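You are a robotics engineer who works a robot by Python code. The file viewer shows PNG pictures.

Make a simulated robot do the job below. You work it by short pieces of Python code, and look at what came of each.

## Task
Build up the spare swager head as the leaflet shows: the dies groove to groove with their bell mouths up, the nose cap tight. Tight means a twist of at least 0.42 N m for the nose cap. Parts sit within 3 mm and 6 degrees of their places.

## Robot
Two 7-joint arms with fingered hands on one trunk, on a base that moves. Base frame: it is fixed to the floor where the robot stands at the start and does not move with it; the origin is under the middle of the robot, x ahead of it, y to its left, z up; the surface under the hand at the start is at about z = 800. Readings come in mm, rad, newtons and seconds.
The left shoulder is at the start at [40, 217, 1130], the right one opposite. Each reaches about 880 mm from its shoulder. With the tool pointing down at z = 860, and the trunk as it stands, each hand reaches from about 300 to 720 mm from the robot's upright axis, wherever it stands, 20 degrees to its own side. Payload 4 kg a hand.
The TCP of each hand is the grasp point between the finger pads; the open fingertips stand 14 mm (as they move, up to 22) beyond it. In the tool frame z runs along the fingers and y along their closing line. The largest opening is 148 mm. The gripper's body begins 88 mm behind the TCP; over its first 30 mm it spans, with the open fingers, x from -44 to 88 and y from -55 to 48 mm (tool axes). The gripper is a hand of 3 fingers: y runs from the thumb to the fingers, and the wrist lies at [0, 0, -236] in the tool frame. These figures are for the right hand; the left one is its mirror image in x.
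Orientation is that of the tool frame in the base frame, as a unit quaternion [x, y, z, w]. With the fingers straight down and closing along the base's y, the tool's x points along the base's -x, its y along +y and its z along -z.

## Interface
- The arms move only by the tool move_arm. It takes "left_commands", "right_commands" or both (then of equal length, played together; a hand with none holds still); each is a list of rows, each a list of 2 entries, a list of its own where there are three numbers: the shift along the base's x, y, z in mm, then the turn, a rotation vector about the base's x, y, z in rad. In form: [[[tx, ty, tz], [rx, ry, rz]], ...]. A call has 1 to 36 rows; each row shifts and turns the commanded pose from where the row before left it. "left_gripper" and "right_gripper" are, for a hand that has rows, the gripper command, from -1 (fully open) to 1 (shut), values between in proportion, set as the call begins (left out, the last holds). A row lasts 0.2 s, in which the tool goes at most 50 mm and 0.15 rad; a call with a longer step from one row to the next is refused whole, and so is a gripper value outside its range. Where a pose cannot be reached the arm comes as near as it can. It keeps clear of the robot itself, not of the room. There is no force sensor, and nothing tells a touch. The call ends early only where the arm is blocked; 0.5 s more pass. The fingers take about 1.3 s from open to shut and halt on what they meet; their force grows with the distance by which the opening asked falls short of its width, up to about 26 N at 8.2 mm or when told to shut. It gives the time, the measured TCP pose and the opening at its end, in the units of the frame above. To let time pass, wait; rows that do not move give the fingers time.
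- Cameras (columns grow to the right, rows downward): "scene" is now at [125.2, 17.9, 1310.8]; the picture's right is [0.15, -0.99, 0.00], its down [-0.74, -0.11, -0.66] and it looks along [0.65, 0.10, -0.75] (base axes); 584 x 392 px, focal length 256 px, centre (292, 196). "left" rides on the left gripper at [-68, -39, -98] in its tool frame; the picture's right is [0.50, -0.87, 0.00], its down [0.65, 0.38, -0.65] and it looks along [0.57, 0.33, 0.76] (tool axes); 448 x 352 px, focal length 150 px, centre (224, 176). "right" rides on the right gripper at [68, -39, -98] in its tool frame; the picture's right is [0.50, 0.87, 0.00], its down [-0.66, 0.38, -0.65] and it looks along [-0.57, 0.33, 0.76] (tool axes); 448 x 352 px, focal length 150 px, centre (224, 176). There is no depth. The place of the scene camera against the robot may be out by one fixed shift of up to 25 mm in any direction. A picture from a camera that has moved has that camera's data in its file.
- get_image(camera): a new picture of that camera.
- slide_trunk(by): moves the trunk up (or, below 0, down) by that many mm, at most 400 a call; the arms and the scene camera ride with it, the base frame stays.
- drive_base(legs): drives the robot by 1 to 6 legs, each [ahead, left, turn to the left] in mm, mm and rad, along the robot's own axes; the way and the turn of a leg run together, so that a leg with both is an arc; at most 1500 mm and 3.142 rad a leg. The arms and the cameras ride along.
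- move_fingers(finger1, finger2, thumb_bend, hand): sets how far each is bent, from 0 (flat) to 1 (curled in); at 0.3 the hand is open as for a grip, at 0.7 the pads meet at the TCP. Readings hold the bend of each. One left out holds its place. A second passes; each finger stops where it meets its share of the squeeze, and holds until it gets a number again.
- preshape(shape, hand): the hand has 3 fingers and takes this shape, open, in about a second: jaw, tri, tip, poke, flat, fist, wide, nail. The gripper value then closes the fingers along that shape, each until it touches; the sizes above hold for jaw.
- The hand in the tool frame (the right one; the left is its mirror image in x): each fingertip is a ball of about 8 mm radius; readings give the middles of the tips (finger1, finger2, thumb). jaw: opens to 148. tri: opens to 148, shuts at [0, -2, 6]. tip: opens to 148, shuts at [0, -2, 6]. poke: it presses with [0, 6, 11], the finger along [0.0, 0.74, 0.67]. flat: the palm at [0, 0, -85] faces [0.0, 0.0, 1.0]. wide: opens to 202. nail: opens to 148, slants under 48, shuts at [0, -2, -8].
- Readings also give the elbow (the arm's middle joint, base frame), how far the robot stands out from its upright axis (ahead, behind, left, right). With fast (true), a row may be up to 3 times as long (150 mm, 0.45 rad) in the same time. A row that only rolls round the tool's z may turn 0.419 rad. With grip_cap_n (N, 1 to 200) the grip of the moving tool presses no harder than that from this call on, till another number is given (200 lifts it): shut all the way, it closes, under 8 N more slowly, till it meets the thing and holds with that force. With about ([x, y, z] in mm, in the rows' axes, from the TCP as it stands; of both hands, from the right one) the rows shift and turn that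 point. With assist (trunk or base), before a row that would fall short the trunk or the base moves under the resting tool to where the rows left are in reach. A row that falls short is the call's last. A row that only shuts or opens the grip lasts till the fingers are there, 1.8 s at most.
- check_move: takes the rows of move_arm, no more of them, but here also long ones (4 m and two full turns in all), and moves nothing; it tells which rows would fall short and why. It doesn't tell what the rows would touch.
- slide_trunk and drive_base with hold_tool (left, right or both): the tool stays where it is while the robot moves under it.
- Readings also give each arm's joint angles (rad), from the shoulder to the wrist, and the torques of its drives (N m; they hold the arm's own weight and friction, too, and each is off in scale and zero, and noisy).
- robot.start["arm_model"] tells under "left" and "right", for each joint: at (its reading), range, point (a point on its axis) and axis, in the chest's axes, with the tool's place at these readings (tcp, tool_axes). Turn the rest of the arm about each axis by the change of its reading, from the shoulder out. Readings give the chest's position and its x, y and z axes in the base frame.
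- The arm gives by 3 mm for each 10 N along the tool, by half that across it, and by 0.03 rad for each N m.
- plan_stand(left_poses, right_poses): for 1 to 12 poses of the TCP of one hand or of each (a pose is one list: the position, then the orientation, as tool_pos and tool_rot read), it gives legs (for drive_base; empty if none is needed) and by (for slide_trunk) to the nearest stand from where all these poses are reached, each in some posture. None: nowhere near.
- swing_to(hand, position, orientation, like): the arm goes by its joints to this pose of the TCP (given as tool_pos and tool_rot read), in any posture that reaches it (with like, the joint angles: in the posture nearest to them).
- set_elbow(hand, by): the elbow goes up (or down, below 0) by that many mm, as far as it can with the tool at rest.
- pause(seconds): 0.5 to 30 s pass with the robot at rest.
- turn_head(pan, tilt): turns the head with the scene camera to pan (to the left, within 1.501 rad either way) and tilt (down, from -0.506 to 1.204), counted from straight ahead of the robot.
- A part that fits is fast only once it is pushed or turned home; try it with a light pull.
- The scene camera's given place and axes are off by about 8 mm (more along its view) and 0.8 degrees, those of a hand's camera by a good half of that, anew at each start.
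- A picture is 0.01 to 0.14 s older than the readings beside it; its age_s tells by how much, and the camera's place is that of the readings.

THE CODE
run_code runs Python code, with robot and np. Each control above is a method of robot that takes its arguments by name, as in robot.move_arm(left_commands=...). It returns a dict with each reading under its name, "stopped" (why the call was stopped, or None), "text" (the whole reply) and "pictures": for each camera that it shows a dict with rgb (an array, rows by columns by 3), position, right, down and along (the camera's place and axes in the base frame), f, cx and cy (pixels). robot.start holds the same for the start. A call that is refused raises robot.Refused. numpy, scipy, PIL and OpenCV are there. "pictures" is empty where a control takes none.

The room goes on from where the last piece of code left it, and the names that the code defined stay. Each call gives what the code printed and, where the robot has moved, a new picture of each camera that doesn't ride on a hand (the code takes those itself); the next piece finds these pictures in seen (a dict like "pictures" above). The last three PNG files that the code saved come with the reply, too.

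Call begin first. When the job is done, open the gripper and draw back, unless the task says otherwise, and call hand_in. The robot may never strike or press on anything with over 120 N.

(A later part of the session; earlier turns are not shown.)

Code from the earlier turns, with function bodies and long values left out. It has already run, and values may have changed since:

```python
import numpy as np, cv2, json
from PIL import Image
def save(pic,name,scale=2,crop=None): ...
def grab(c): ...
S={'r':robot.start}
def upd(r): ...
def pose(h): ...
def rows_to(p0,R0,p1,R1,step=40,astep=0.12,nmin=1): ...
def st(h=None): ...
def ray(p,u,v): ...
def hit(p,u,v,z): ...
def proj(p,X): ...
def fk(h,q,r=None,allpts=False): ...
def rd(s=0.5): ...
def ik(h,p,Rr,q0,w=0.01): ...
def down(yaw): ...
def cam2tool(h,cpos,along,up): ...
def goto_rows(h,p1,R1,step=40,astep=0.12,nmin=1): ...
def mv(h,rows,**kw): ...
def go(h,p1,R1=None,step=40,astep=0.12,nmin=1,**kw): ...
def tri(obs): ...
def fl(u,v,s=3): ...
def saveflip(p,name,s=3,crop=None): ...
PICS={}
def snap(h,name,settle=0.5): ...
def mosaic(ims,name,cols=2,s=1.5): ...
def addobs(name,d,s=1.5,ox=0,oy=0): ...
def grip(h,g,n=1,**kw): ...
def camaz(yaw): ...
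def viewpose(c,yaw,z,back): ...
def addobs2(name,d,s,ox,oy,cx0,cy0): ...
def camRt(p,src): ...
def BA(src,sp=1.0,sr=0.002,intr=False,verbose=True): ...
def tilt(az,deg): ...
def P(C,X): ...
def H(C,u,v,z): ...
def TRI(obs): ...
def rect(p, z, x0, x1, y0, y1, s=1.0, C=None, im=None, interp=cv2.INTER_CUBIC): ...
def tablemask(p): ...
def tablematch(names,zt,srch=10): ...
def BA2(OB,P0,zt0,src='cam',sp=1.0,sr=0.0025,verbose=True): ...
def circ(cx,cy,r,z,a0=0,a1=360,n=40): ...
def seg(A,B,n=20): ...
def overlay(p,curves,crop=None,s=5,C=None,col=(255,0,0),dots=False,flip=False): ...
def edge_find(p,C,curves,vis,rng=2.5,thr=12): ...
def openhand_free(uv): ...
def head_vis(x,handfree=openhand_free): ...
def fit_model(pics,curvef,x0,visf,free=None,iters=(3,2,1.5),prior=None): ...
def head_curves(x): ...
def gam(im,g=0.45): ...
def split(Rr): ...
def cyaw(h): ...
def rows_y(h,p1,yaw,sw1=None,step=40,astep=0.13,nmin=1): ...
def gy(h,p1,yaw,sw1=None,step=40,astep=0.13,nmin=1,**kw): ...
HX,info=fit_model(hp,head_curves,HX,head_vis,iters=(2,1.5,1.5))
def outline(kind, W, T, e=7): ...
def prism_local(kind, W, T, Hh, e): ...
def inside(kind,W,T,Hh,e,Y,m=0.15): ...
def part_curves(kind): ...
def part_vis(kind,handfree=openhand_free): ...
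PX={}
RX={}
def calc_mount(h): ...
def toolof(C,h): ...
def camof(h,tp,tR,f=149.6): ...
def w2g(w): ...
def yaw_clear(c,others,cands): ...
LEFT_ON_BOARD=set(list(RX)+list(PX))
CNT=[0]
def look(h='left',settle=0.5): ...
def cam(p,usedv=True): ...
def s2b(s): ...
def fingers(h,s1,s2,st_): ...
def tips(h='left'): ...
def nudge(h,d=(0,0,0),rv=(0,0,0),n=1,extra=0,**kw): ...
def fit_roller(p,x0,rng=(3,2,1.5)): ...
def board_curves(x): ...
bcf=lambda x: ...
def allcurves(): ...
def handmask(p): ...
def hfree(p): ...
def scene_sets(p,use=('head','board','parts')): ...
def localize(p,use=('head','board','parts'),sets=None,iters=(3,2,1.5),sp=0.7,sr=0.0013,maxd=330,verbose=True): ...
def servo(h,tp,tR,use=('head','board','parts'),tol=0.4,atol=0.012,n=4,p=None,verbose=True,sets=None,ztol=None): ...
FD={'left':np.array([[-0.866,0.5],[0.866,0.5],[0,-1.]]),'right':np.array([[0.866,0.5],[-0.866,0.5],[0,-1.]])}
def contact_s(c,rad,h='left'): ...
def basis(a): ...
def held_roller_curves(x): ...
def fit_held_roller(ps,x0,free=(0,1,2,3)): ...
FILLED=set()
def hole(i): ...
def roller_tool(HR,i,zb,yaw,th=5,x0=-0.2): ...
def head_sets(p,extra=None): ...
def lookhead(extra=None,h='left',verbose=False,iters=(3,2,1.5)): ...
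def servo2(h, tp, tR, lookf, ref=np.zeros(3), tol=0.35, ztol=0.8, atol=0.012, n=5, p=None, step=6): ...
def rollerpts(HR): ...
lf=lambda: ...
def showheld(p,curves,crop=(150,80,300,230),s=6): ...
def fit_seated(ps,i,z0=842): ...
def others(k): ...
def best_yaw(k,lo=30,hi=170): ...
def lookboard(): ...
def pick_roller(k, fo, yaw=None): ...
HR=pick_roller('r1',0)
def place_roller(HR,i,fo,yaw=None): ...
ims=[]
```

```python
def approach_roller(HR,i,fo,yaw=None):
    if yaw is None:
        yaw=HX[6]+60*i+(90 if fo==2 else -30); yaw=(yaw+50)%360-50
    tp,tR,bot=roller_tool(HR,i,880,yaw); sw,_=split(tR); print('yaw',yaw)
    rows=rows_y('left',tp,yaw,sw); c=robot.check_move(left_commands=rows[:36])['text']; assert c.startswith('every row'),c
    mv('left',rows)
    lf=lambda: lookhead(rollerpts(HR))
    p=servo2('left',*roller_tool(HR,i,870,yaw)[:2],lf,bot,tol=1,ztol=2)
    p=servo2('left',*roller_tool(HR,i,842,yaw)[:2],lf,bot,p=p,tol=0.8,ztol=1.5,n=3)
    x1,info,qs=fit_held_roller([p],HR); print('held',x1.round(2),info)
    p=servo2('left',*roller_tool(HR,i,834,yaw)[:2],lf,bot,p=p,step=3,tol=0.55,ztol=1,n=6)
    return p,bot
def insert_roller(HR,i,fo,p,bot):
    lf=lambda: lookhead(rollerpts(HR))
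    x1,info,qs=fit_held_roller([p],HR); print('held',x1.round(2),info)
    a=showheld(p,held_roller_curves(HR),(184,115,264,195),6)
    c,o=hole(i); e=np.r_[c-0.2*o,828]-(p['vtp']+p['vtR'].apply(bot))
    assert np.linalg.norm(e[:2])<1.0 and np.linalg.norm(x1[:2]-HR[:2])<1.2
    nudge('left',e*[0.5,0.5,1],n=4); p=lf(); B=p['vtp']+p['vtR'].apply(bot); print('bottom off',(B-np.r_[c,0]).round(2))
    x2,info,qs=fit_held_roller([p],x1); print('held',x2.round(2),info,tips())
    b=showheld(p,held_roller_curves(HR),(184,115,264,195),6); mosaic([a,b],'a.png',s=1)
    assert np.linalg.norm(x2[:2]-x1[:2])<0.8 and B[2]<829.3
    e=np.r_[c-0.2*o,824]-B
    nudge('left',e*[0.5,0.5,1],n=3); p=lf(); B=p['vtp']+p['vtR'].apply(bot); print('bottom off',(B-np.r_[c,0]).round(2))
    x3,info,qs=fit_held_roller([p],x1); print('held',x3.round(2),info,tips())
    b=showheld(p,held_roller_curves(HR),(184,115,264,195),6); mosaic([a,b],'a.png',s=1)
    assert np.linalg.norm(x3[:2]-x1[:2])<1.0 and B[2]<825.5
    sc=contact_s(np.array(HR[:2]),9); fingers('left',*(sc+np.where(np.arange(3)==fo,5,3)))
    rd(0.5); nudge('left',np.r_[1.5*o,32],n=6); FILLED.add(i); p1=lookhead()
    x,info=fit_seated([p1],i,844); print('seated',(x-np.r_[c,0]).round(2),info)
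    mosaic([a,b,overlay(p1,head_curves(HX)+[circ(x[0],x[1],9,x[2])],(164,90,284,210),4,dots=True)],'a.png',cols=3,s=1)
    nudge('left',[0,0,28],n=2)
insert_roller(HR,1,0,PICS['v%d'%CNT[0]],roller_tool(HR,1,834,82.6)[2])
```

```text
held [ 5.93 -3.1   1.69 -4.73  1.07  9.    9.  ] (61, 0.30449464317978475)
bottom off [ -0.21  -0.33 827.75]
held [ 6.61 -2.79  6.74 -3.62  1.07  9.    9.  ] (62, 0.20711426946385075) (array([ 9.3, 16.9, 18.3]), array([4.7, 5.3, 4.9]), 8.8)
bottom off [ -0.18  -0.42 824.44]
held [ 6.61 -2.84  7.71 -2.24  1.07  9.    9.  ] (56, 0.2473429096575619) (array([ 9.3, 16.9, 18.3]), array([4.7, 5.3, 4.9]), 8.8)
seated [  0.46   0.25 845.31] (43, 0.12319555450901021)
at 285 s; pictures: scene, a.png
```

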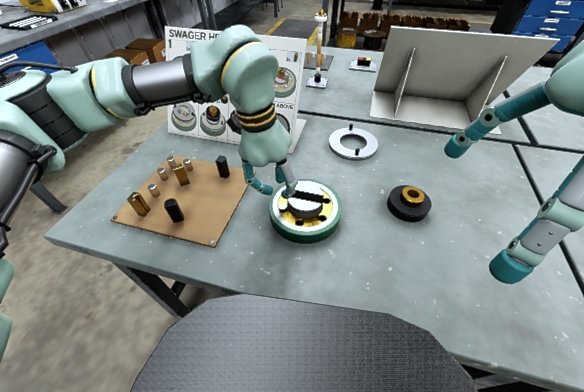

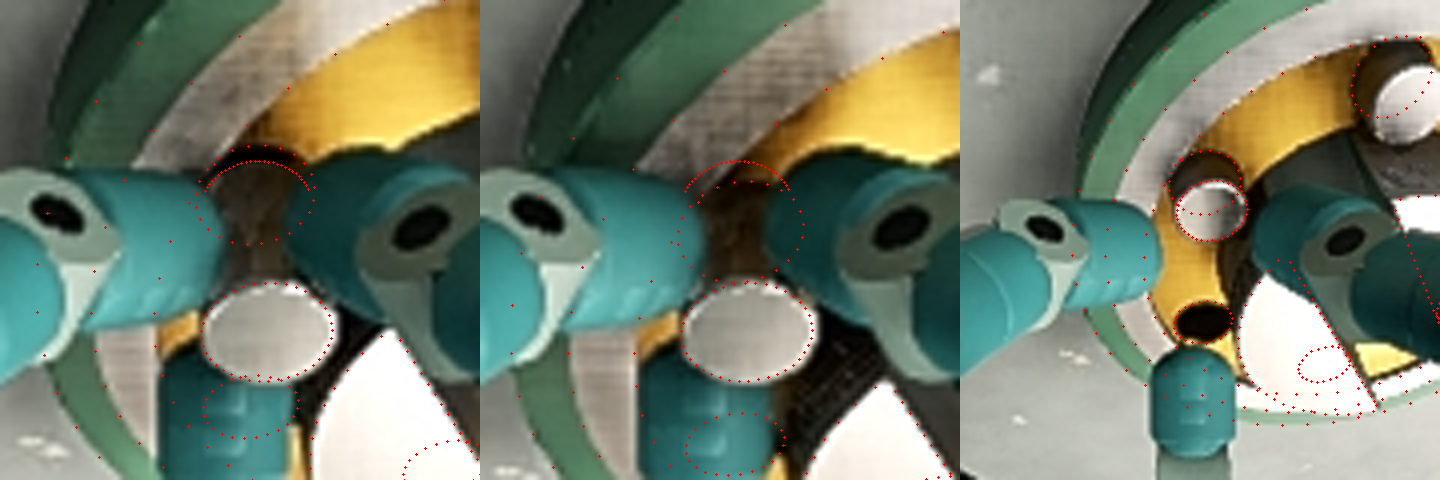

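```python
for k in ['r3','r4','r5','r6']: print(k,[(float(a),b) for a,b in yaw_clear(RX[k],others(k),range(20,140,10))])
for k in ['r3','r4','r5','r6']:
    print(k,[round(ik('left',np.r_[RX[k][:2],840],down(y),np.array(PICS['v10']['q']))[1],1) for y in (40,80,120)])
```

```text
r3 [(-15.3, 20), (-21.0, 30), (-15.2, 40), (-6.4, 50), (2.4, 60), (10.2, 70), (15.6, 80), (14.3, 90), (14.2, 100), (10.6, 110), (2.4, 120), (-6.5, 130)]
r4 [(2.9, 20), (11.7, 30), (14.2, 40), (10.2, 50), (6.5, 60), (3.7, 70), (2.0, 80), (-3.5, 90), (-12.0, 100), (-17.4, 110), (-14.1, 120), (-6.0, 130)]
r5 [(2.0, 20), (1.9, 30), (3.3, 40), (6.0, 50), (6.1, 60), (1.8, 70), (1.6, 80), (5.7, 90), (5.6, 100), (3.7, 110), (3.3, 120), (3.7, 130)]
r6 [(-8.7, 20), (-17.8, 30), (-23.6, 40), (-15.3, 50), (-6.3, 60), (2.2, 70), (7.0, 80), (10.3, 90), (14.3, 100), (14.6, 110), (7.7, 120), (-0.1, 130)]
r3 [np.float64(0.0), np.float64(0.0), np.float64(0.0)]
r4 [np.float64(0.0), np.float64(0.0), np.float64(0.0)]
r5 [np.float64(0.0), np.float64(0.0), np.float64(0.0)]
r6 [np.float64(0.0), np.float64(0.0), np.float64(0.0)]
at 285 s; pictures: none, as the robot has not moved
```

```python
HR=pick_roller('r3',0,90)
import shutil; shutil.copy('a.png','b.png')
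p,bot=approach_roller(HR,2,0)
Image.fromarray(showheld(p,held_roller_curves(HR),(184,115,264,195),6)).save('a.png')
```

```text
pick r3 yaw 90 clear 15.6
seen at [500.06 412.28] map [499.74 412.24]
  err [ -2.3    3.24 -21.64] [-4.  -0.8 -6.7]
  err [-0.39  0.53  0.75] [-4.  -0.8 -7.9]
  err [ -0.54   0.09 -19.45] [-4.  -0.8 -7.9]
  err [0.1  0.13 0.2 ] [-3.8  0.4 -8.5]
in tool [ 3.3  -1.85  0.99] [13.2 18.6 18.5]
(array([11.6, 17.1, 16.6]), array([6.1, 7.8, 6.5]), 10.1)
held [ 3.9  -1.53  1.39 -1.82  0.97  9.    9.  ] (70, 0.19666825335827384) (array([11.5, 17.1, 16.6]), array([5.4, 7.8, 6.5]), 10.0)
yaw 142.6043878625276
  err [ 1.74 -1.62 -8.35] [-4.3 -1.6 -7.4]
  err [-0.43  0.44  0.67] [-3.9 -0.7 -7.1]
  err [ -0.43   0.44 -27.33] [-3.9 -0.7 -7.1]
  err [-0.91 -0.15 -0.33] [-3.8 -1.6 -7.4]
  err [ 0.19 -0.19 -0.8 ] [-3.8 -0.6 -7.6]
held [ 4.35 -2.15  0.69 -1.54  0.97  9.    9.  ] (64, 0.16591270676967004)
  err [ 0.19 -0.19 -8.8 ] [-3.8 -0.6 -7.6]
  err [ 0.12  0.09 -0.52] [-3.5 -0.7 -7.9]
at 311 s; pictures: scene, b.png, a.png
```

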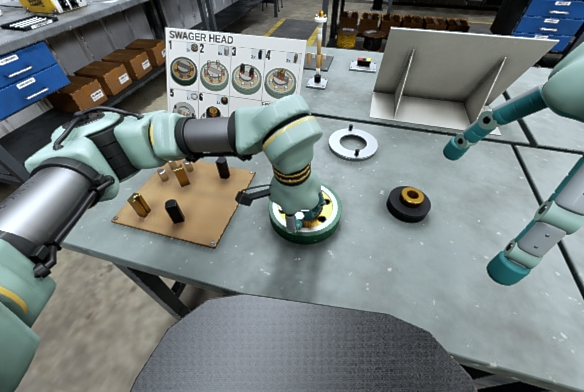

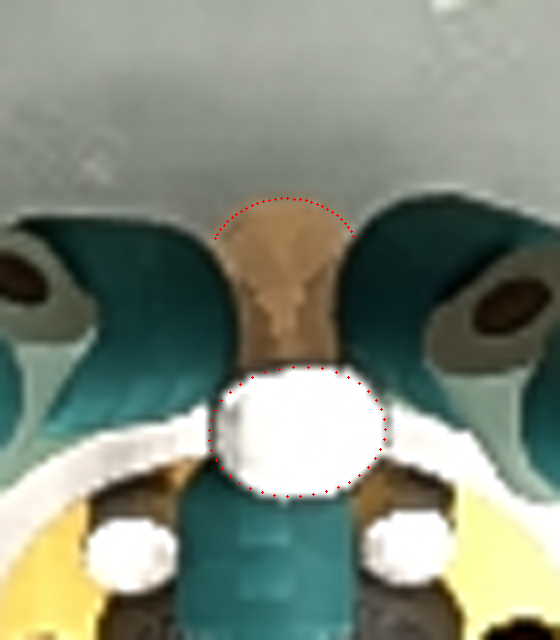

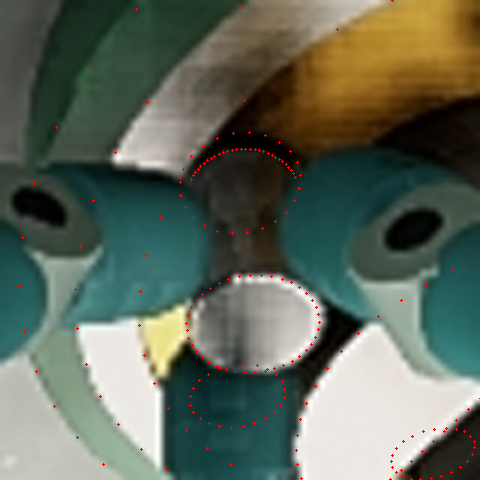

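```python
insert_roller(HR,2,0,p,bot)
```

```text
held [ 4.34 -2.03  0.02 -0.81  0.97  9.    9.  ] (65, 0.2833242508388456)
bottom off [  0.39  -0.62 827.95]
held [ 4.35 -2.    2.   -1.41  0.97  9.    9.  ] (57, 0.1711115815065129) (array([11.5, 17.1, 16.6]), array([5.4, 7.8, 6.5]), 10.0)
bottom off [  0.38   0.28 823.48]
held [ 4.4  -1.98  1.47 -0.24  0.97  9.    9.  ] (49, 0.1516028818645093) (array([11.5, 17.1, 16.6]), array([5.4, 7.8, 6.5]), 10.0)
seated [  0.23   0.31 844.89] (43, 0.14279876543112827)
at 319 s; pictures: scene, a.png
```

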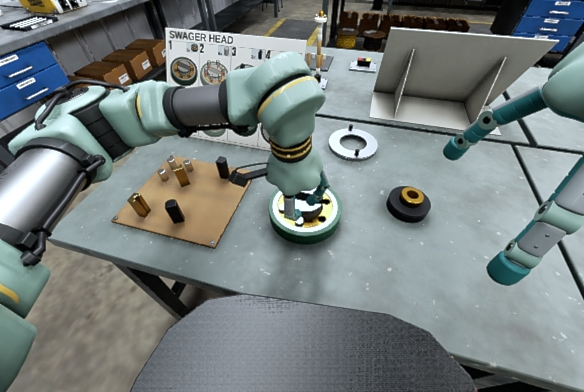

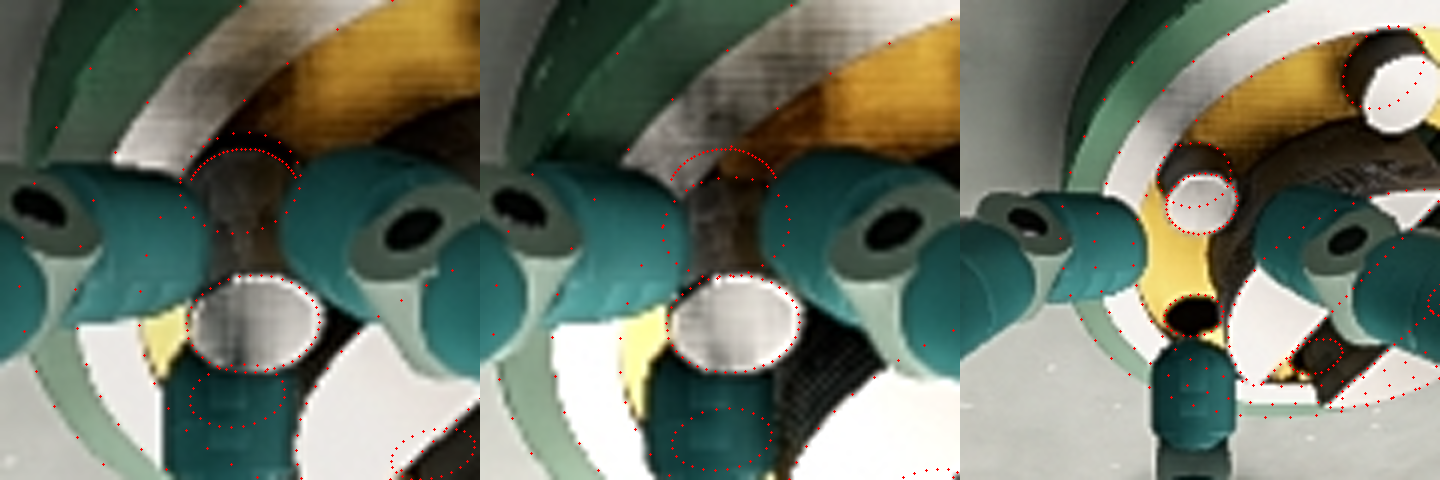

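```python
HR=pick_roller('r4',0,40)
shutil.copy('a.png','b.png')
p,bot=approach_roller(HR,3,0)
Image.fromarray(showheld(p,held_roller_curves(HR),(184,115,264,195),6)).save('a.png')
```

```text
pick r4 yaw 40 clear 15.7
seen at [558.55 417.95] map [558.5  418.03]
  err [ -0.     0.88 -21.3 ] [-0.5 -1.8 -3.9]
  err [ 0.34 -0.04  0.55] [ 1.5 -2.1 -3.4]
  err [  0.28  -0.   -19.65] [ 1.5 -2.1 -3.4]
  err [-0.03 -0.36  0.39] [ 2.7 -2.3 -4.3]
in tool [ 3.99 -2.44  0.83] [12.3 18.7 19. ]
(array([ 9. , 17.5, 17.7]), array([5.7, 7. , 6. ]), 8.4)
held [ 7.12 -2.83  2.86 -1.78  0.7   9.    9.  ] (68, 0.19147802899401814) (array([ 8.7, 17.6, 17.7]), array([3.9, 6.4, 6. ]), 8.0)
yaw 202.6043878625276
  err [ 1.38 -0.7  -9.42] [-1.8 -6.3 -5.5]
  err [-0.2  -0.81 -1.23] [-1.2 -6.2 -3.9]
  err [ -0.2   -0.81 -29.23] [-1.2 -6.2 -3.9]
  err [-0.13  0.7  -0.2 ] [-1.7 -6.3 -4.6]
held [ 7.07 -2.72  2.18 -1.41  0.7   9.    9.  ] (62, 0.15836081039291622)
  err [-0.13  0.7  -8.2 ] [-1.7 -6.3 -4.6]
  err [ 0.39 -0.21 -0.34] [-1.7 -5.9 -3.5]
at 348 s; pictures: scene, b.png, a.png
```

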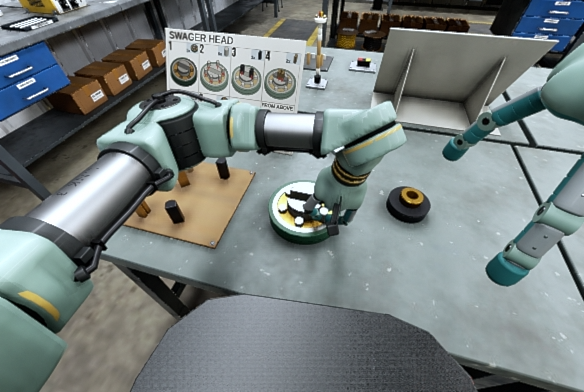

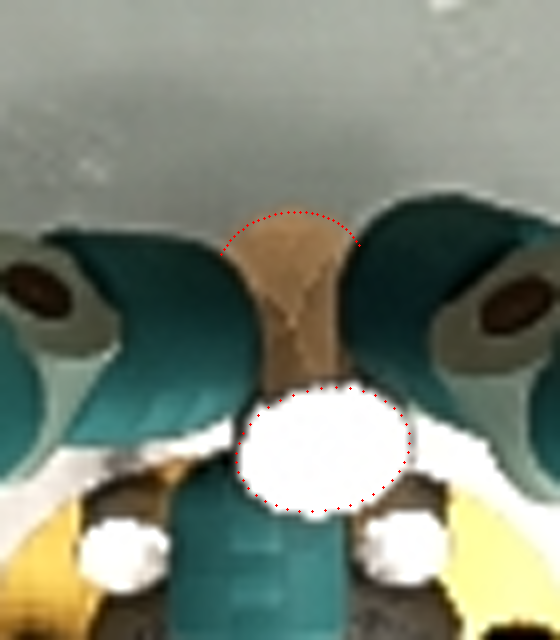

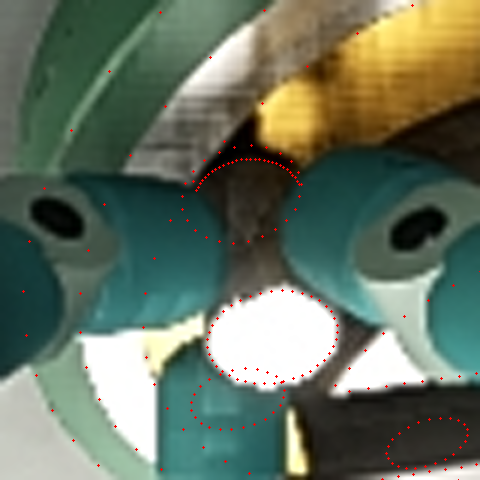

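```python
insert_roller(HR,3,0,p,bot)
```

```text
held [ 7.1  -2.8   1.89 -0.64  0.7   9.    9.  ] (53, 0.3467102481728999)
bottom off [ -0.47   0.38 827.63]
held [ 7.37 -2.68  6.22 -1.92  0.7   9.    9.  ] (59, 0.21689631996440453) (array([ 8.7, 17.6, 17.7]), array([3.9, 6.4, 6. ]), 7.9)
bottom off [  0.2    0.49 823.78]
held [ 7.35 -2.76  4.92 -0.71  0.7   9.    9.  ] (50, 0.256499439646037) (array([ 8.7, 17.6, 17.7]), array([3.9, 6.4, 6. ]), 7.9)
seated [ -0.29   0.11 846.46] (33, 0.20162224238134424)
at 356 s; pictures: scene, a.png
```

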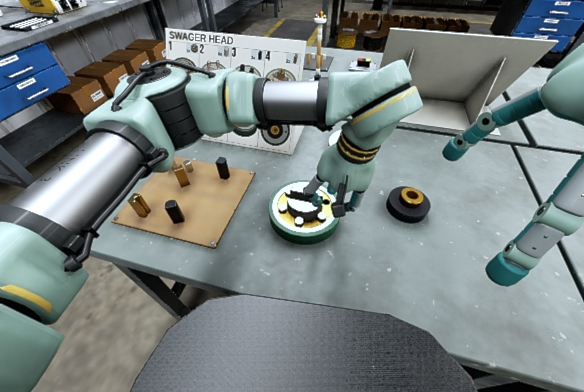

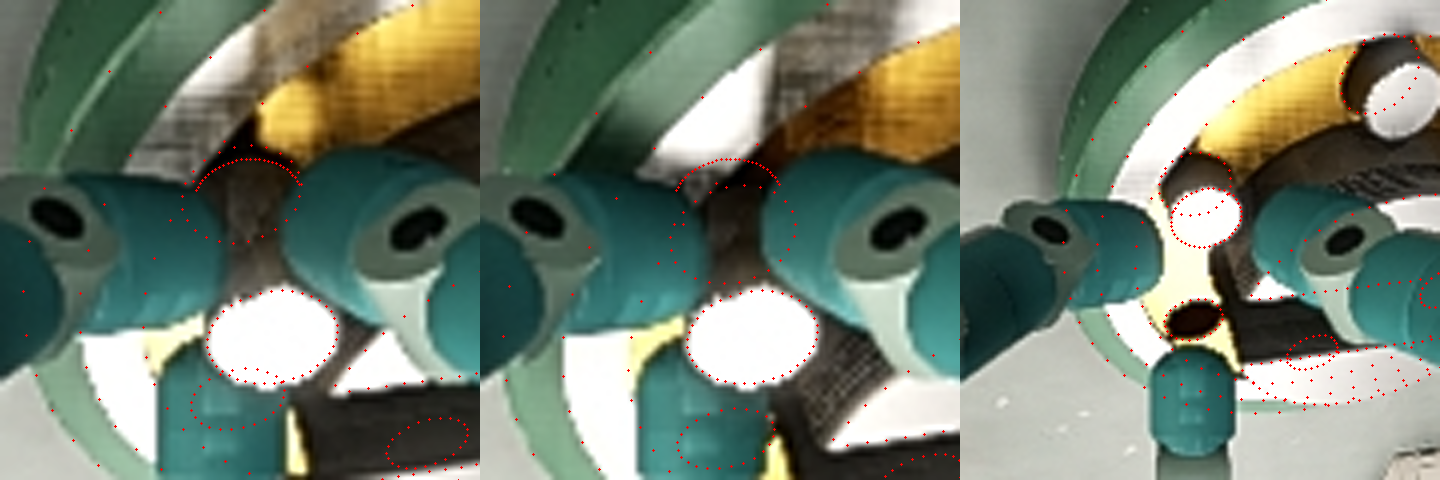

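```python
HR=pick_roller('r6',2,105)
shutil.copy('a.png','b.png')
p,bot=approach_roller(HR,4,2)
Image.fromarray(showheld(p,held_roller_curves(HR),(184,115,264,195),6)).save('a.png')
```

```text
pick r6 yaw 105 clear 16.4
seen at [602.74 366.19] map [602.98 366.34]
  err [  2.6   -0.33 -20.45] [ 0.5 -1.2  2.2]
  err [-1.37  1.41 -0.06] [ 0.1 -0.7  4.1]
  err [-0.57  0.05  0.57] [ 0.4 -0.8  3.4]
  err [ -1.08  -0.04 -19.63] [ 0.4 -0.8  3.4]
  err [ 0.72 -0.23 -0.92] [-2.   0.2 -0.1]
  err [0.82 0.21 0.76] [ 1.  -2.2  1.8]
  err [ 0.47 -0.1   0.21] [ 0.6 -2.   2.2]
in tool [0.68 3.77 1.  ] [17.9 19.2 13.2]
(array([17. , 16.7, 11.4]), array([6.4, 5.7, 5.6]), 10.0)
held [-0.68  4.52  1.59  4.95  0.65  9.    9.  ] (62, 0.23377134635873353) (array([16.7, 17.7, 11.4]), array([6.3, 4.4, 5.6]), 10.0)
yaw 22.60438786252763
  err [  1.91   2.86 -10.66] [ 6.3  8.1 -4.1]
  err [ 1.3  -0.44 -0.4 ] [ 6.6  8.5 -4.7]
  err [ 0.16 -0.29  0.58] [ 6.   8.9 -4.6]
  err [  0.16  -0.29 -27.42] [ 6.   8.9 -4.6]
  err [ 0.19 -0.42 -1.31] [ 6.7  8.9 -4.7]
held [-0.45  4.56  1.3   4.58  0.65  9.    9.  ] (66, 0.22344716102206966)
  err [ 0.19 -0.42 -9.31] [ 6.7  8.9 -4.7]
  err [-0.25  0.97  0.89] [ 6.6  8.3 -5.1]
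  err [-0.2   0.08 -0.63] [ 7.2  8.1 -5.9]
at 388 s; pictures: scene, b.png, a.png
```

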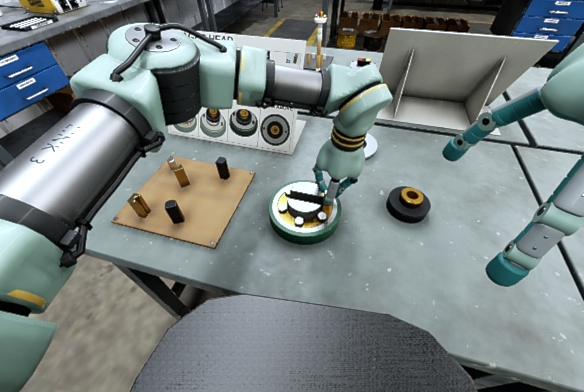

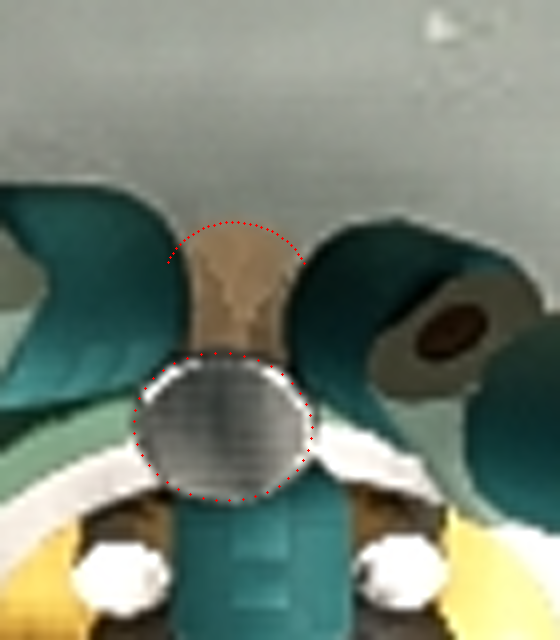

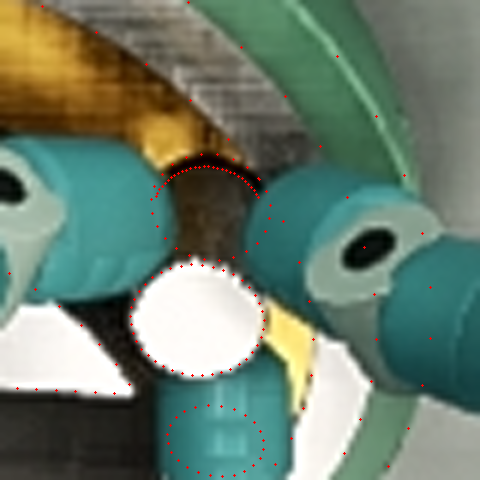

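```python
insert_roller(HR,4,2,p,bot)
```

```text
held [-0.23  4.82 -0.56  3.28  0.65  9.    9.  ] (63, 0.24774579973592004)
bottom off [  0.28   0.   827.46]
held [-0.62  4.27  2.14  6.11  0.65  9.    9.  ] (62, 0.24047967106515478) (array([16.7, 17.7, 11.4]), array([6.3, 4.4, 5.6]), 10.0)
bottom off [ -0.31  -0.23 824.37]
held [-0.64  4.32  3.15  6.92  0.65  9.    9.  ] (64, 0.2356323767003169) (array([16.7, 16.2, 11.4]), array([6.3, 5.3, 5.6]), 10.0)
seated [  0.7   -0.04 845.48] (42, 0.2491348258638521)
at 395 s; pictures: scene, a.png
```

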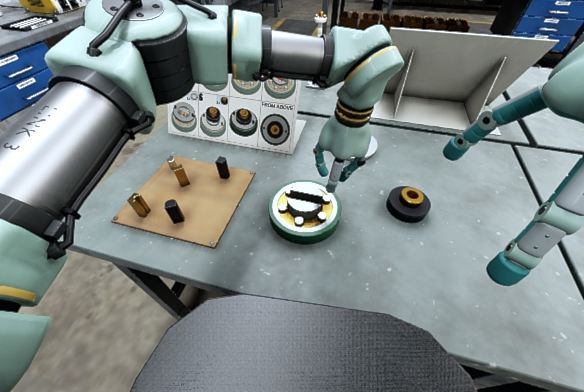

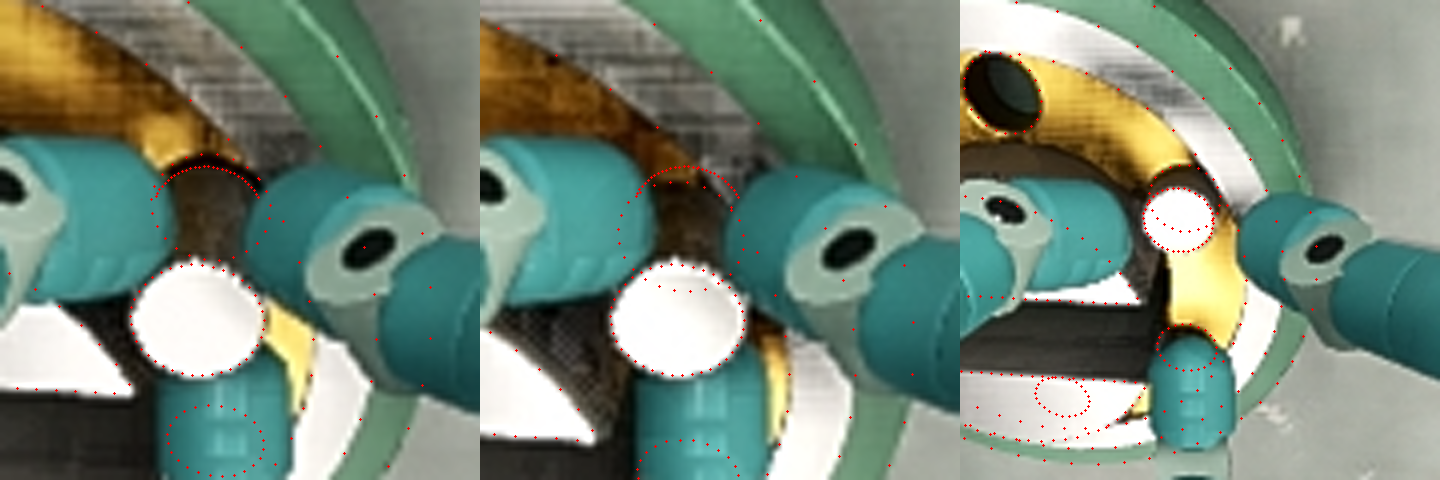

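```python
print(best_yaw('r5'))
HR=pick_roller('r5',2,best_yaw('r5')[1])
shutil.copy('a.png','b.png')
p,bot=approach_roller(HR,5,2)
Image.fromarray(showheld(p,held_roller_curves(HR),(184,115,264,195),6)).save('a.png')
```

```text
(np.float64(42.3), 135)
pick r5 yaw 135 clear 42.3
seen at [605.14 414.52] map [605.1  414.58]
  err [ -0.81   3.86 -20.95] [2.6 1.4 3.7]
  err [-0.69 -0.4  -0.21] [2.6 0.6 4.2]
  err [-0.16  0.05  0.51] [3.1 1.2 3.3]
  err [  0.08  -0.39 -19.69] [3.1 1.2 3.3]
  err [ 0.56 -0.59 -1.28] [2.9 1.5 3.7]
  err [-0.57 -0.47  0.15] [3.2 1.3 3.9]
in tool [0.21 4.97 1.06] [18.7 19.1 12. ]
(array([17.3, 17.5,  9.9]), array([6.4, 5.7, 4.7]), 9.0)
held [ 0.53  6.08 -0.69  4.72  0.99  9.    9.  ] (67, 0.1557694676577658) (array([17. , 17.5,  9.9]), array([6.8, 5.7, 4.7]), 9.2)
yaw 82.60438786252763
  err [-2.42  1.64 -9.81] [ 2.2 -1.6  5. ]
  err [1.22 0.12 0.98] [ 2.7 -2.   5.2]
  err [ 0.16 -0.92 -0.66] [ 1.7 -0.9  5.6]
  err [  0.16  -0.92 -28.66] [ 1.7 -0.9  5.6]
  err [ 0.15  0.98 -0.48] [ 2.  -1.3  5.4]
  err [ 0.81  0.11 -0.2 ] [ 3.1 -1.3  5. ]
  err [ 0.43  0.34 -0.14] [ 2.5 -2.   5.4]
held [ 0.03  6.25 -0.9   4.37  0.99  9.    9.  ] (63, 0.1755011266631641)
  err [ 0.43  0.34 -8.14] [ 2.5 -2.   5.4]
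  err [-0.27 -0.15 -0.24] [ 1.9 -1.3  5.6]
at 427 s; pictures: scene, b.png, a.png
```

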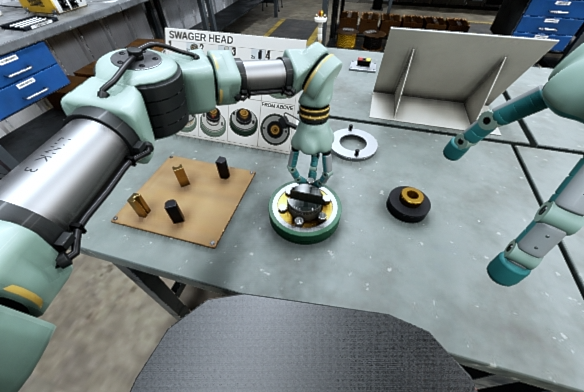

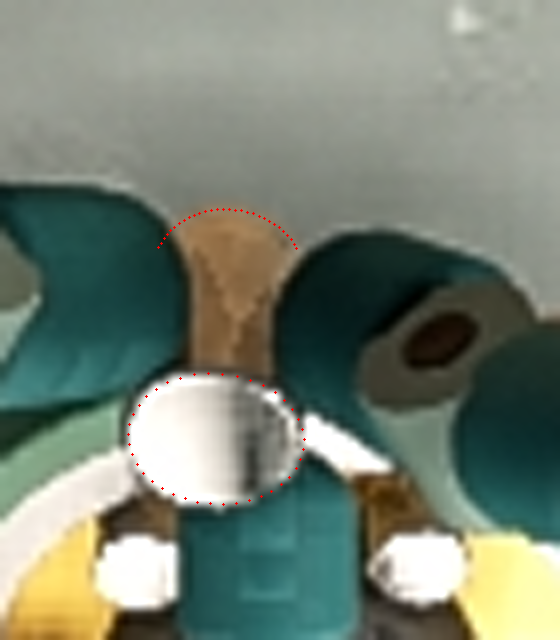

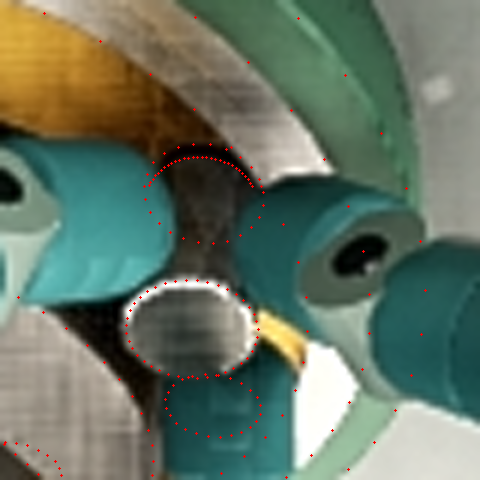

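```python
insert_roller(HR,5,2,p,bot)
upd(robot.preshape(shape='jaw',hand='left')); grip('left',-1,2)
ins=[]
for yaw,back in [(22,-35),(112,-20),(112,25),(202,-35)]:
    gy('left',viewpose(HX[:2],yaw,908,back),yaw); ins.append(lookhead(verbose=True))
mosaic([gam(q['rgb'][:230,90:360],0.6) for q in ins],'b.png',s=2.6)
for i in range(6):
    c,_=hole(i); qs=[q for q in ins if head_vis(HX,hfree(q))(0,np.r_[c,845],P(q['C'],np.r_[c,845]),q['C'])]
    x,info=fit_seated(qs,i,845); print(i,len(qs),(x-np.r_[c,0]).round(2),info)
```

```text
held [-0.34  6.08 -2.89  3.4   0.99  9.    9.  ] (59, 0.2799417516078266)
bottom off [  0.48  -0.19 828.02]
held [0.13 6.45 0.03 6.89 0.99 9.   9.  ] (57, 0.16920297817586874) (array([17. , 17.9,  9.9]), array([6.8, 5.8, 4.7]), 9.2)
bottom off [ -0.15   0.47 824.23]
held [0.13 6.35 0.79 4.86 0.99 9.   9.  ] (49, 0.25875461902455626) (array([17. , 16.9,  9.9]), array([6.8, 6.1, 4.7]), 9.2)
seated [  2.35   1.88 848.76] (43, 0.09185057858539022)
loc n 206 med px 0.18 shift [0.26 0.37 0.43] [-0.4 -0.2 -0.3] tool [464.36  39.89 906.32]
loc n 237 med px 0.23 shift [-0.76  0.91  0.67] [-0.2  0.9 -0.2] tool [494.77  15.54 908.73]
loc n 225 med px 0.16 shift [-0.19  0.77  0.51] [-0.1  0.2 -0.2] tool [503.49  59.33 910.67]
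loc n 217 med px 0.16 shift [-0.45  0.26  0.42] [0.1 0.4 0.2] tool [530.85  31.3  906.67]
0 4 [ -0.54  -0.59 843.82] (145, 0.2736408124591855)
1 4 [ -0.15   0.33 843.93] (152, 0.35091347972505355)
2 3 [ -0.37   0.65 845.47] (105, 0.39473246409545826)
3 2 [  0.27  -0.45 844.58] (67, 0.35201744948653796)
4 2 [ -0.12  -0.52 845.16] (70, 0.32274861106766695)
5 3 [  0.45   0.02 844.2 ] (110, 0.3071165443545285)
at 448 s; pictures: scene, a.png, b.png
```

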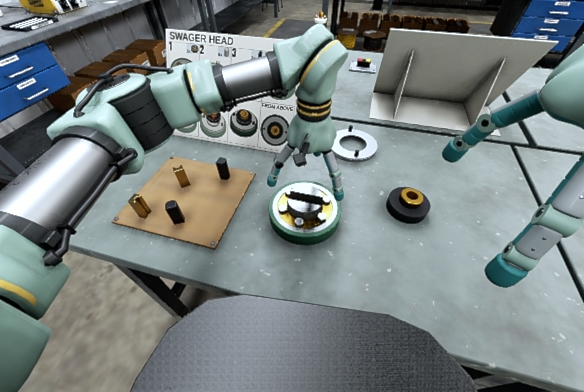

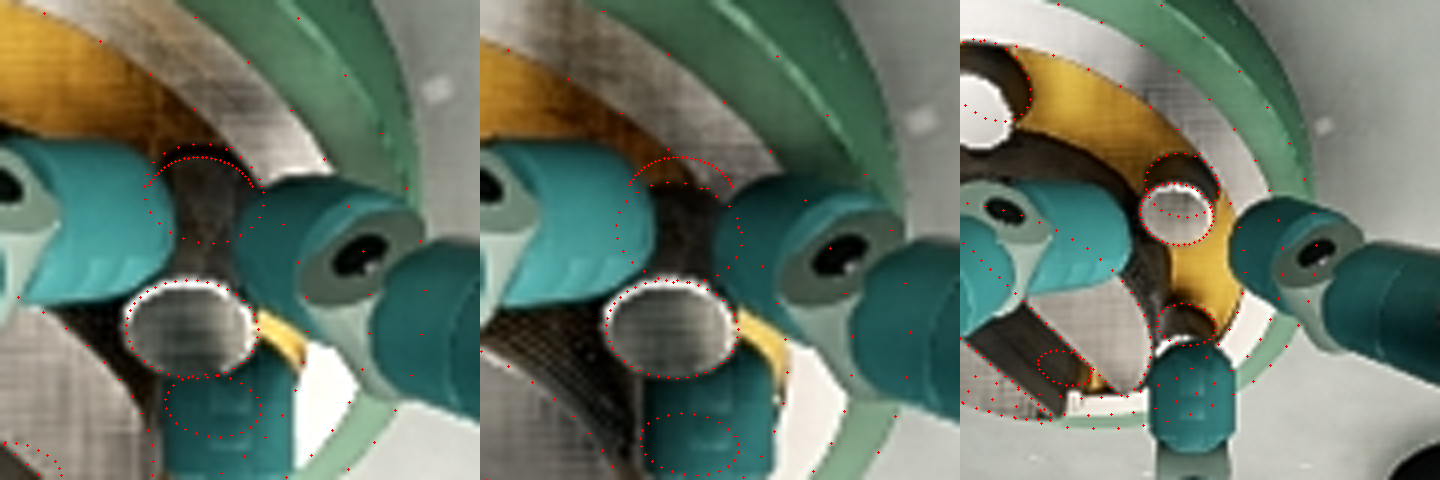

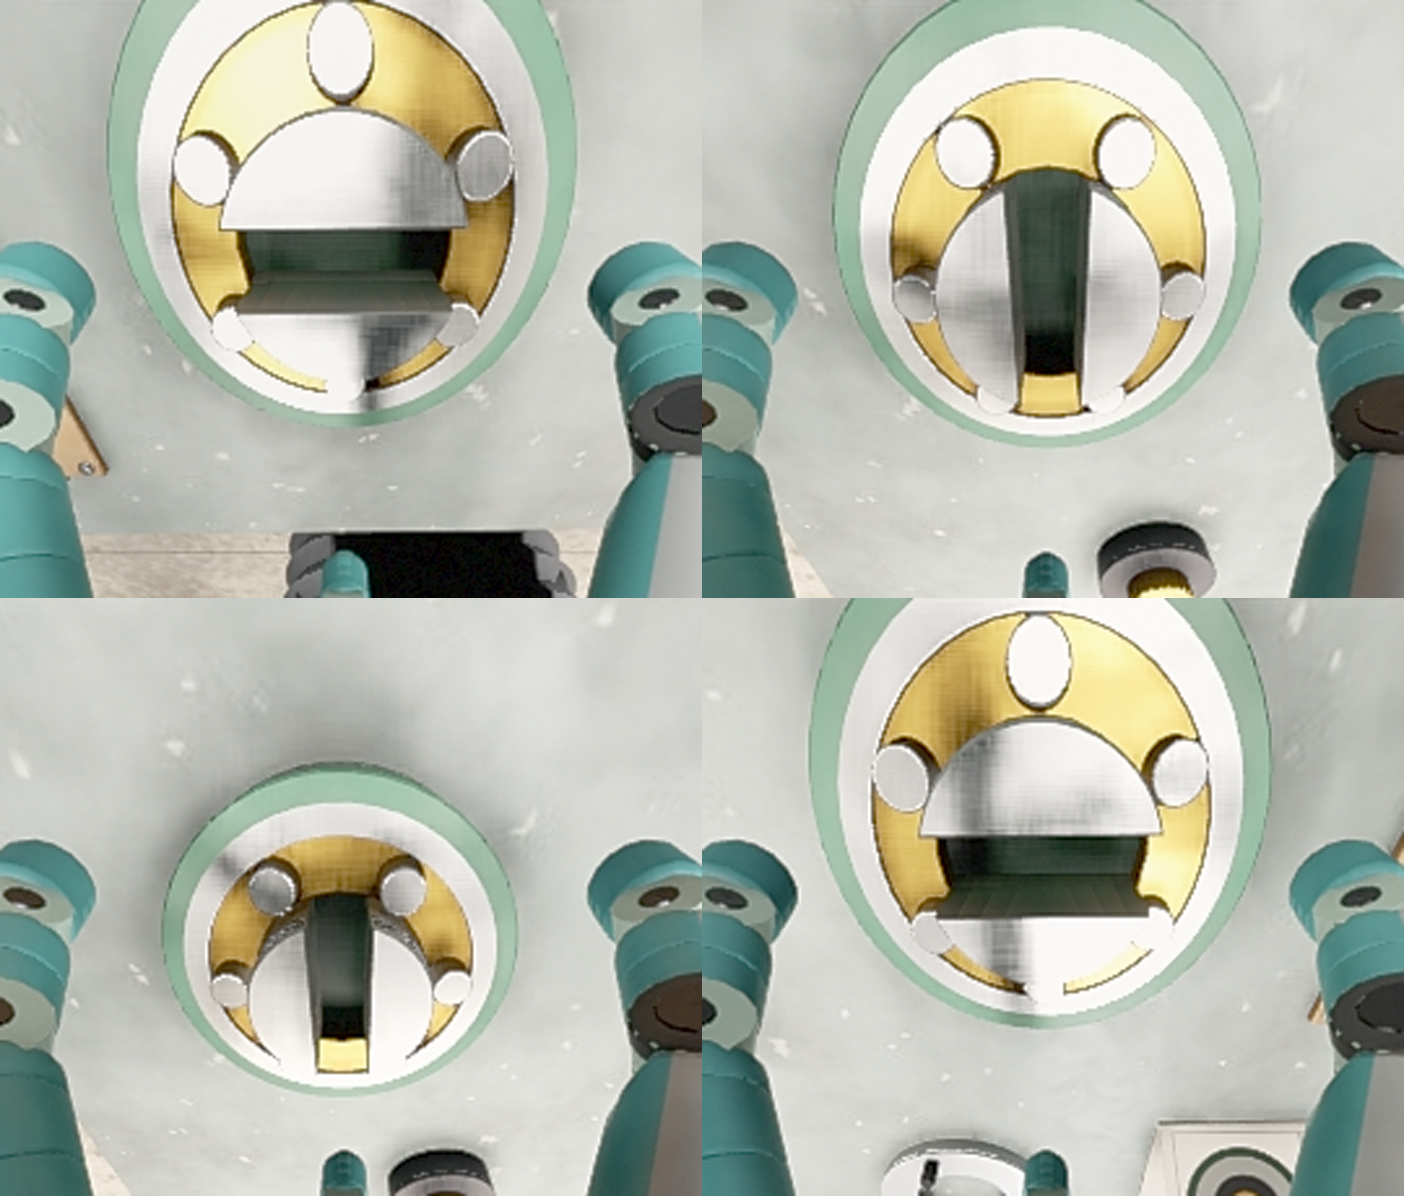

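```python
SA=np.radians(HX[9]); SU=np.array([np.cos(SA),np.sin(SA),0]); SV=np.array([-SU[1],SU[0],0]); HC3=np.array([HX[0],HX[1],0])
def slotxy(X): X=np.asarray(X)-HC3; return np.array([X@SU,X@SV,X[2]])
def hitplane(C,u,v,n,p0):
    d=C['M']@np.array([(u-C['cx'])/C['f'],(v-C['cy'])/C['f'],1]); return C['c']+d*((p0-C['c'])@n)/(d@n)
print(slotxy(hitplane(ins[0]['C'],345/2.6+90,270/2.6,SV,HC3+SV*13.1)))
print(slotxy(hitplane(ins[3]['C'],(1042-702)/2.6+90,(874-598)/2.6,SV,HC3-SV*13.1)))
x,info=fit_model(ins[1:3]+[PICS['hc1']],lambda x:[circ(x[1],x[2],x[0],831.3,HX[9]-12,HX[9]+12,12),circ(x[1],x[2],x[0],831.3,HX[9]+168,HX[9]+192,12)],[41.5,HX[0],HX[1]],lambda x:(lambda *a:True),prior=[5,0.3,0.3]); print(x,info)
mosaic([gam(ins[0]['rgb'][70:130,160:290],0.4),gam(ins[3]['rgb'][70:130,160:290],0.4)],'a.png',cols=1,s=9)
```

```text
[ -0.34097209  13.1        811.02725761]
[ -0.68880766 -13.1        811.69182235]
[ 41.78402084 498.71356046  34.833497  ] (75, 0.10008615542290844)
at 448 s; pictures: a.png
```

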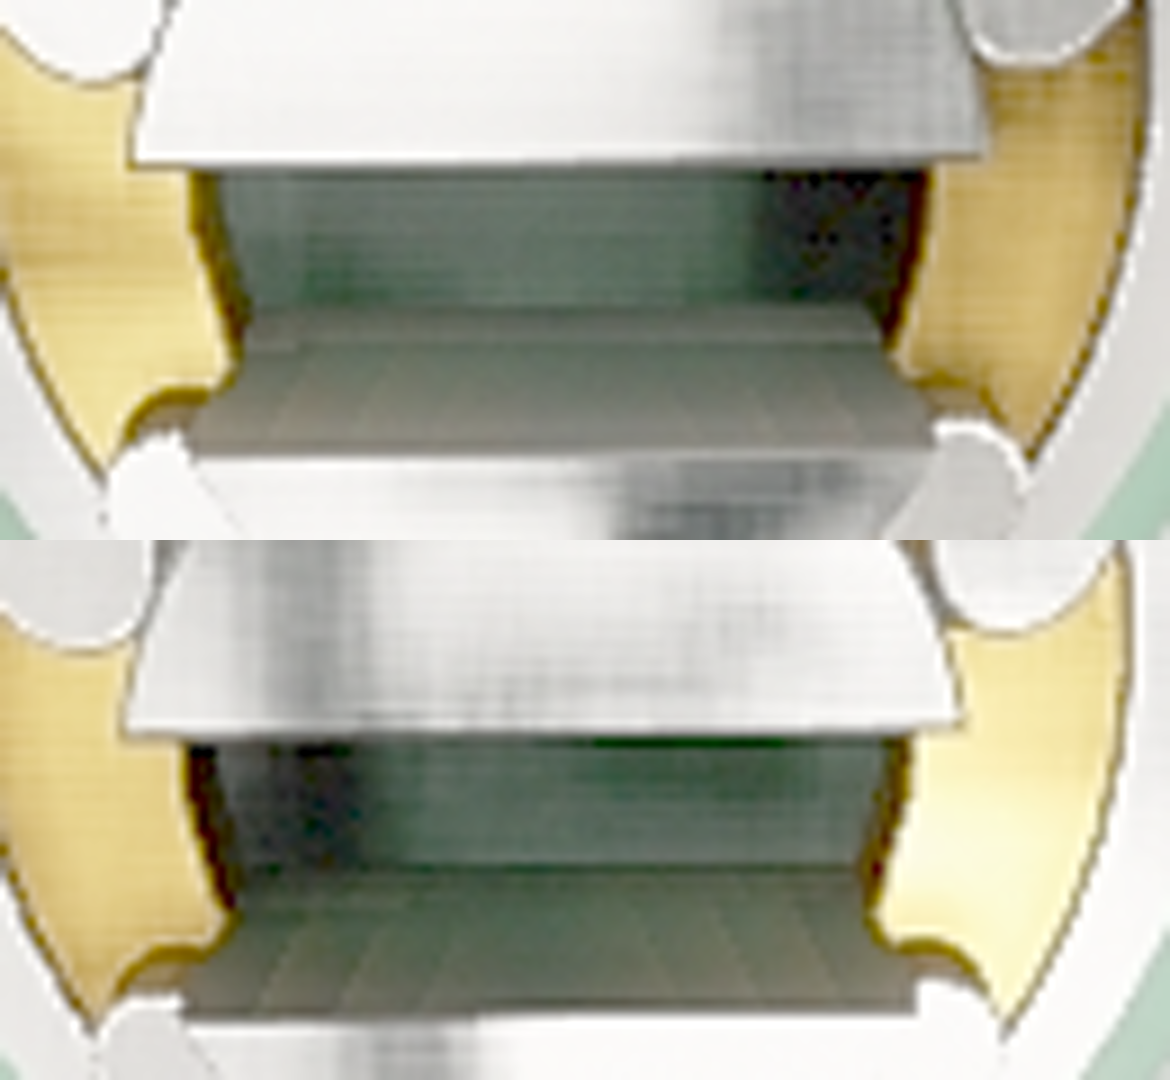

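```python
def ikpath(h,wps,q=None):
    q=np.array(S['r'][h+'_joint angles']) if q is None else q; p0=fk(h,q)[0]; y0=cyaw(h); out=[]
    for p1,y1 in wps:
        for t in np.linspace(0,1,8)[1:]:
            q,e=ik(h,p0+(np.array(p1)-p0)*t,down(y0+(y1-y0)*t),q)
        p0=np.array(p1,float);y0=y1; out.append((np.round(q,2),round(e,1)))
    return out
for k,ys in dict(k1=[55],k2=[-68.6],d1=[-65.7,294.3,114.3],d2=[66.3]).items():
    for y in ys: print(k,y,ikpath('left',[(np.r_[PX[k][:2],867],y)]))
print(ikpath('left',[([495,5,930],-67.4),([495,5,878],-67.4)]))
DIM={'k':(23.3,22.5,58,6.9),'d':(24.1,16.6,58,6.3)}
def fit_part(ps,k):
    hf=hfree(ps[0])
    return fit_model(ps,part_curves(k[0]),PX[k],part_vis(k[0],hf),free=[0,1,3],iters=(2.5,2,1.5))
def part_tool(k,yaw,z,c):
    a=np.radians(PX[k][3]); return np.array([PX[k][0]+c*np.cos(a),PX[k][1]+c*np.sin(a),z])
k='k1'; yaw=PX[k][3]+30
upd(robot.preshape(shape='jaw',hand='left')); grip('left',w2g(38),2)
gy('left',[500,100,925],150); gy('left',part_tool(k,yaw,925,0.6),yaw)
p=servo2('left',part_tool(k,yaw,890,0.6),down(yaw),lookboard,tol=0.8,ztol=1.5)
x,info=fit_part([p],k); print(x.round(2),info,PX[k].round(2))
p=servo2('left',part_tool(k,yaw,867.5,0.6),down(yaw),lookboard,p=p,tol=0.6,ztol=0.8)
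x,info=fit_part([p],k); print(x.round(2),info)
Image.fromarray(overlay(p,part_curves('k')(x),(174,90,274,200),8,dots=True)).save('a.png')
```

```text
k1 55 [(array([ 1.68,  1.07, -1.81,  1.97, -2.1 ,  1.7 , -0.23]), np.float64(0.0))]
k2 -68.6 [(array([ 1.71,  0.61, -1.94,  1.29, -1.84,  1.58, -2.6 ]), np.float64(0.0))]
d1 -65.7 [(array([ 1.88,  1.18, -2.09,  1.82, -1.97,  1.58, -2.58]), np.float64(0.0))]
d1 294.3 [(array([ 0.81,  1.05, -0.55,  1.74, -2.84,  2.53,  2.98]), np.float64(22.6))]
d1 114.3 [(array([ 1.57,  1.21, -1.66,  1.82, -2.15,  1.78,  0.47]), np.float64(0.0))]
d2 66.3 [(array([ 1.64,  0.88, -1.78,  1.43, -2.03,  1.71, -0.39]), np.float64(0.0))]
[(array([ 1.81,  0.22, -1.82,  1.58, -1.83,  1.65, -1.93]), np.float64(0.0)), (array([ 1.72,  0.21, -1.85,  1.58, -1.89,  1.58, -1.88]), np.float64(0.0))]
  err [ -1.48  -2.2  -34.24] [-2.7 -2.6  1.1]
  err [-0.39  1.77 -1.32] [-3.1 -3.   1.7]
  err [0.75 0.42 0.2 ] [-2.8 -3.1  1.5]
  err [-0.32 -0.07  0.72] [-3.  -3.1  1.7]
[437.83 323.93 866.82  24.42  23.55  22.58   7.42 809.09] (98, 0.185432666639138) [437.43 323.92 866.82  24.99  23.55  22.58   7.42 809.09]
  err [ -0.32  -0.07 -21.78] [-3.  -3.1  1.7]
  err [-0.34 -0.19 -1.36] [-2.5 -3.2  2.9]
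  err [-0.53  0.42  0.09] [-2.6 -2.7  2.6]
  err [0.49 0.16 0.57] [-2.5 -3.1  2.7]
[437.71 323.93 866.82  24.02  23.55  22.58   7.42 809.09] (90, 0.19142071821276926)
at 466 s; pictures: scene, a.png
```

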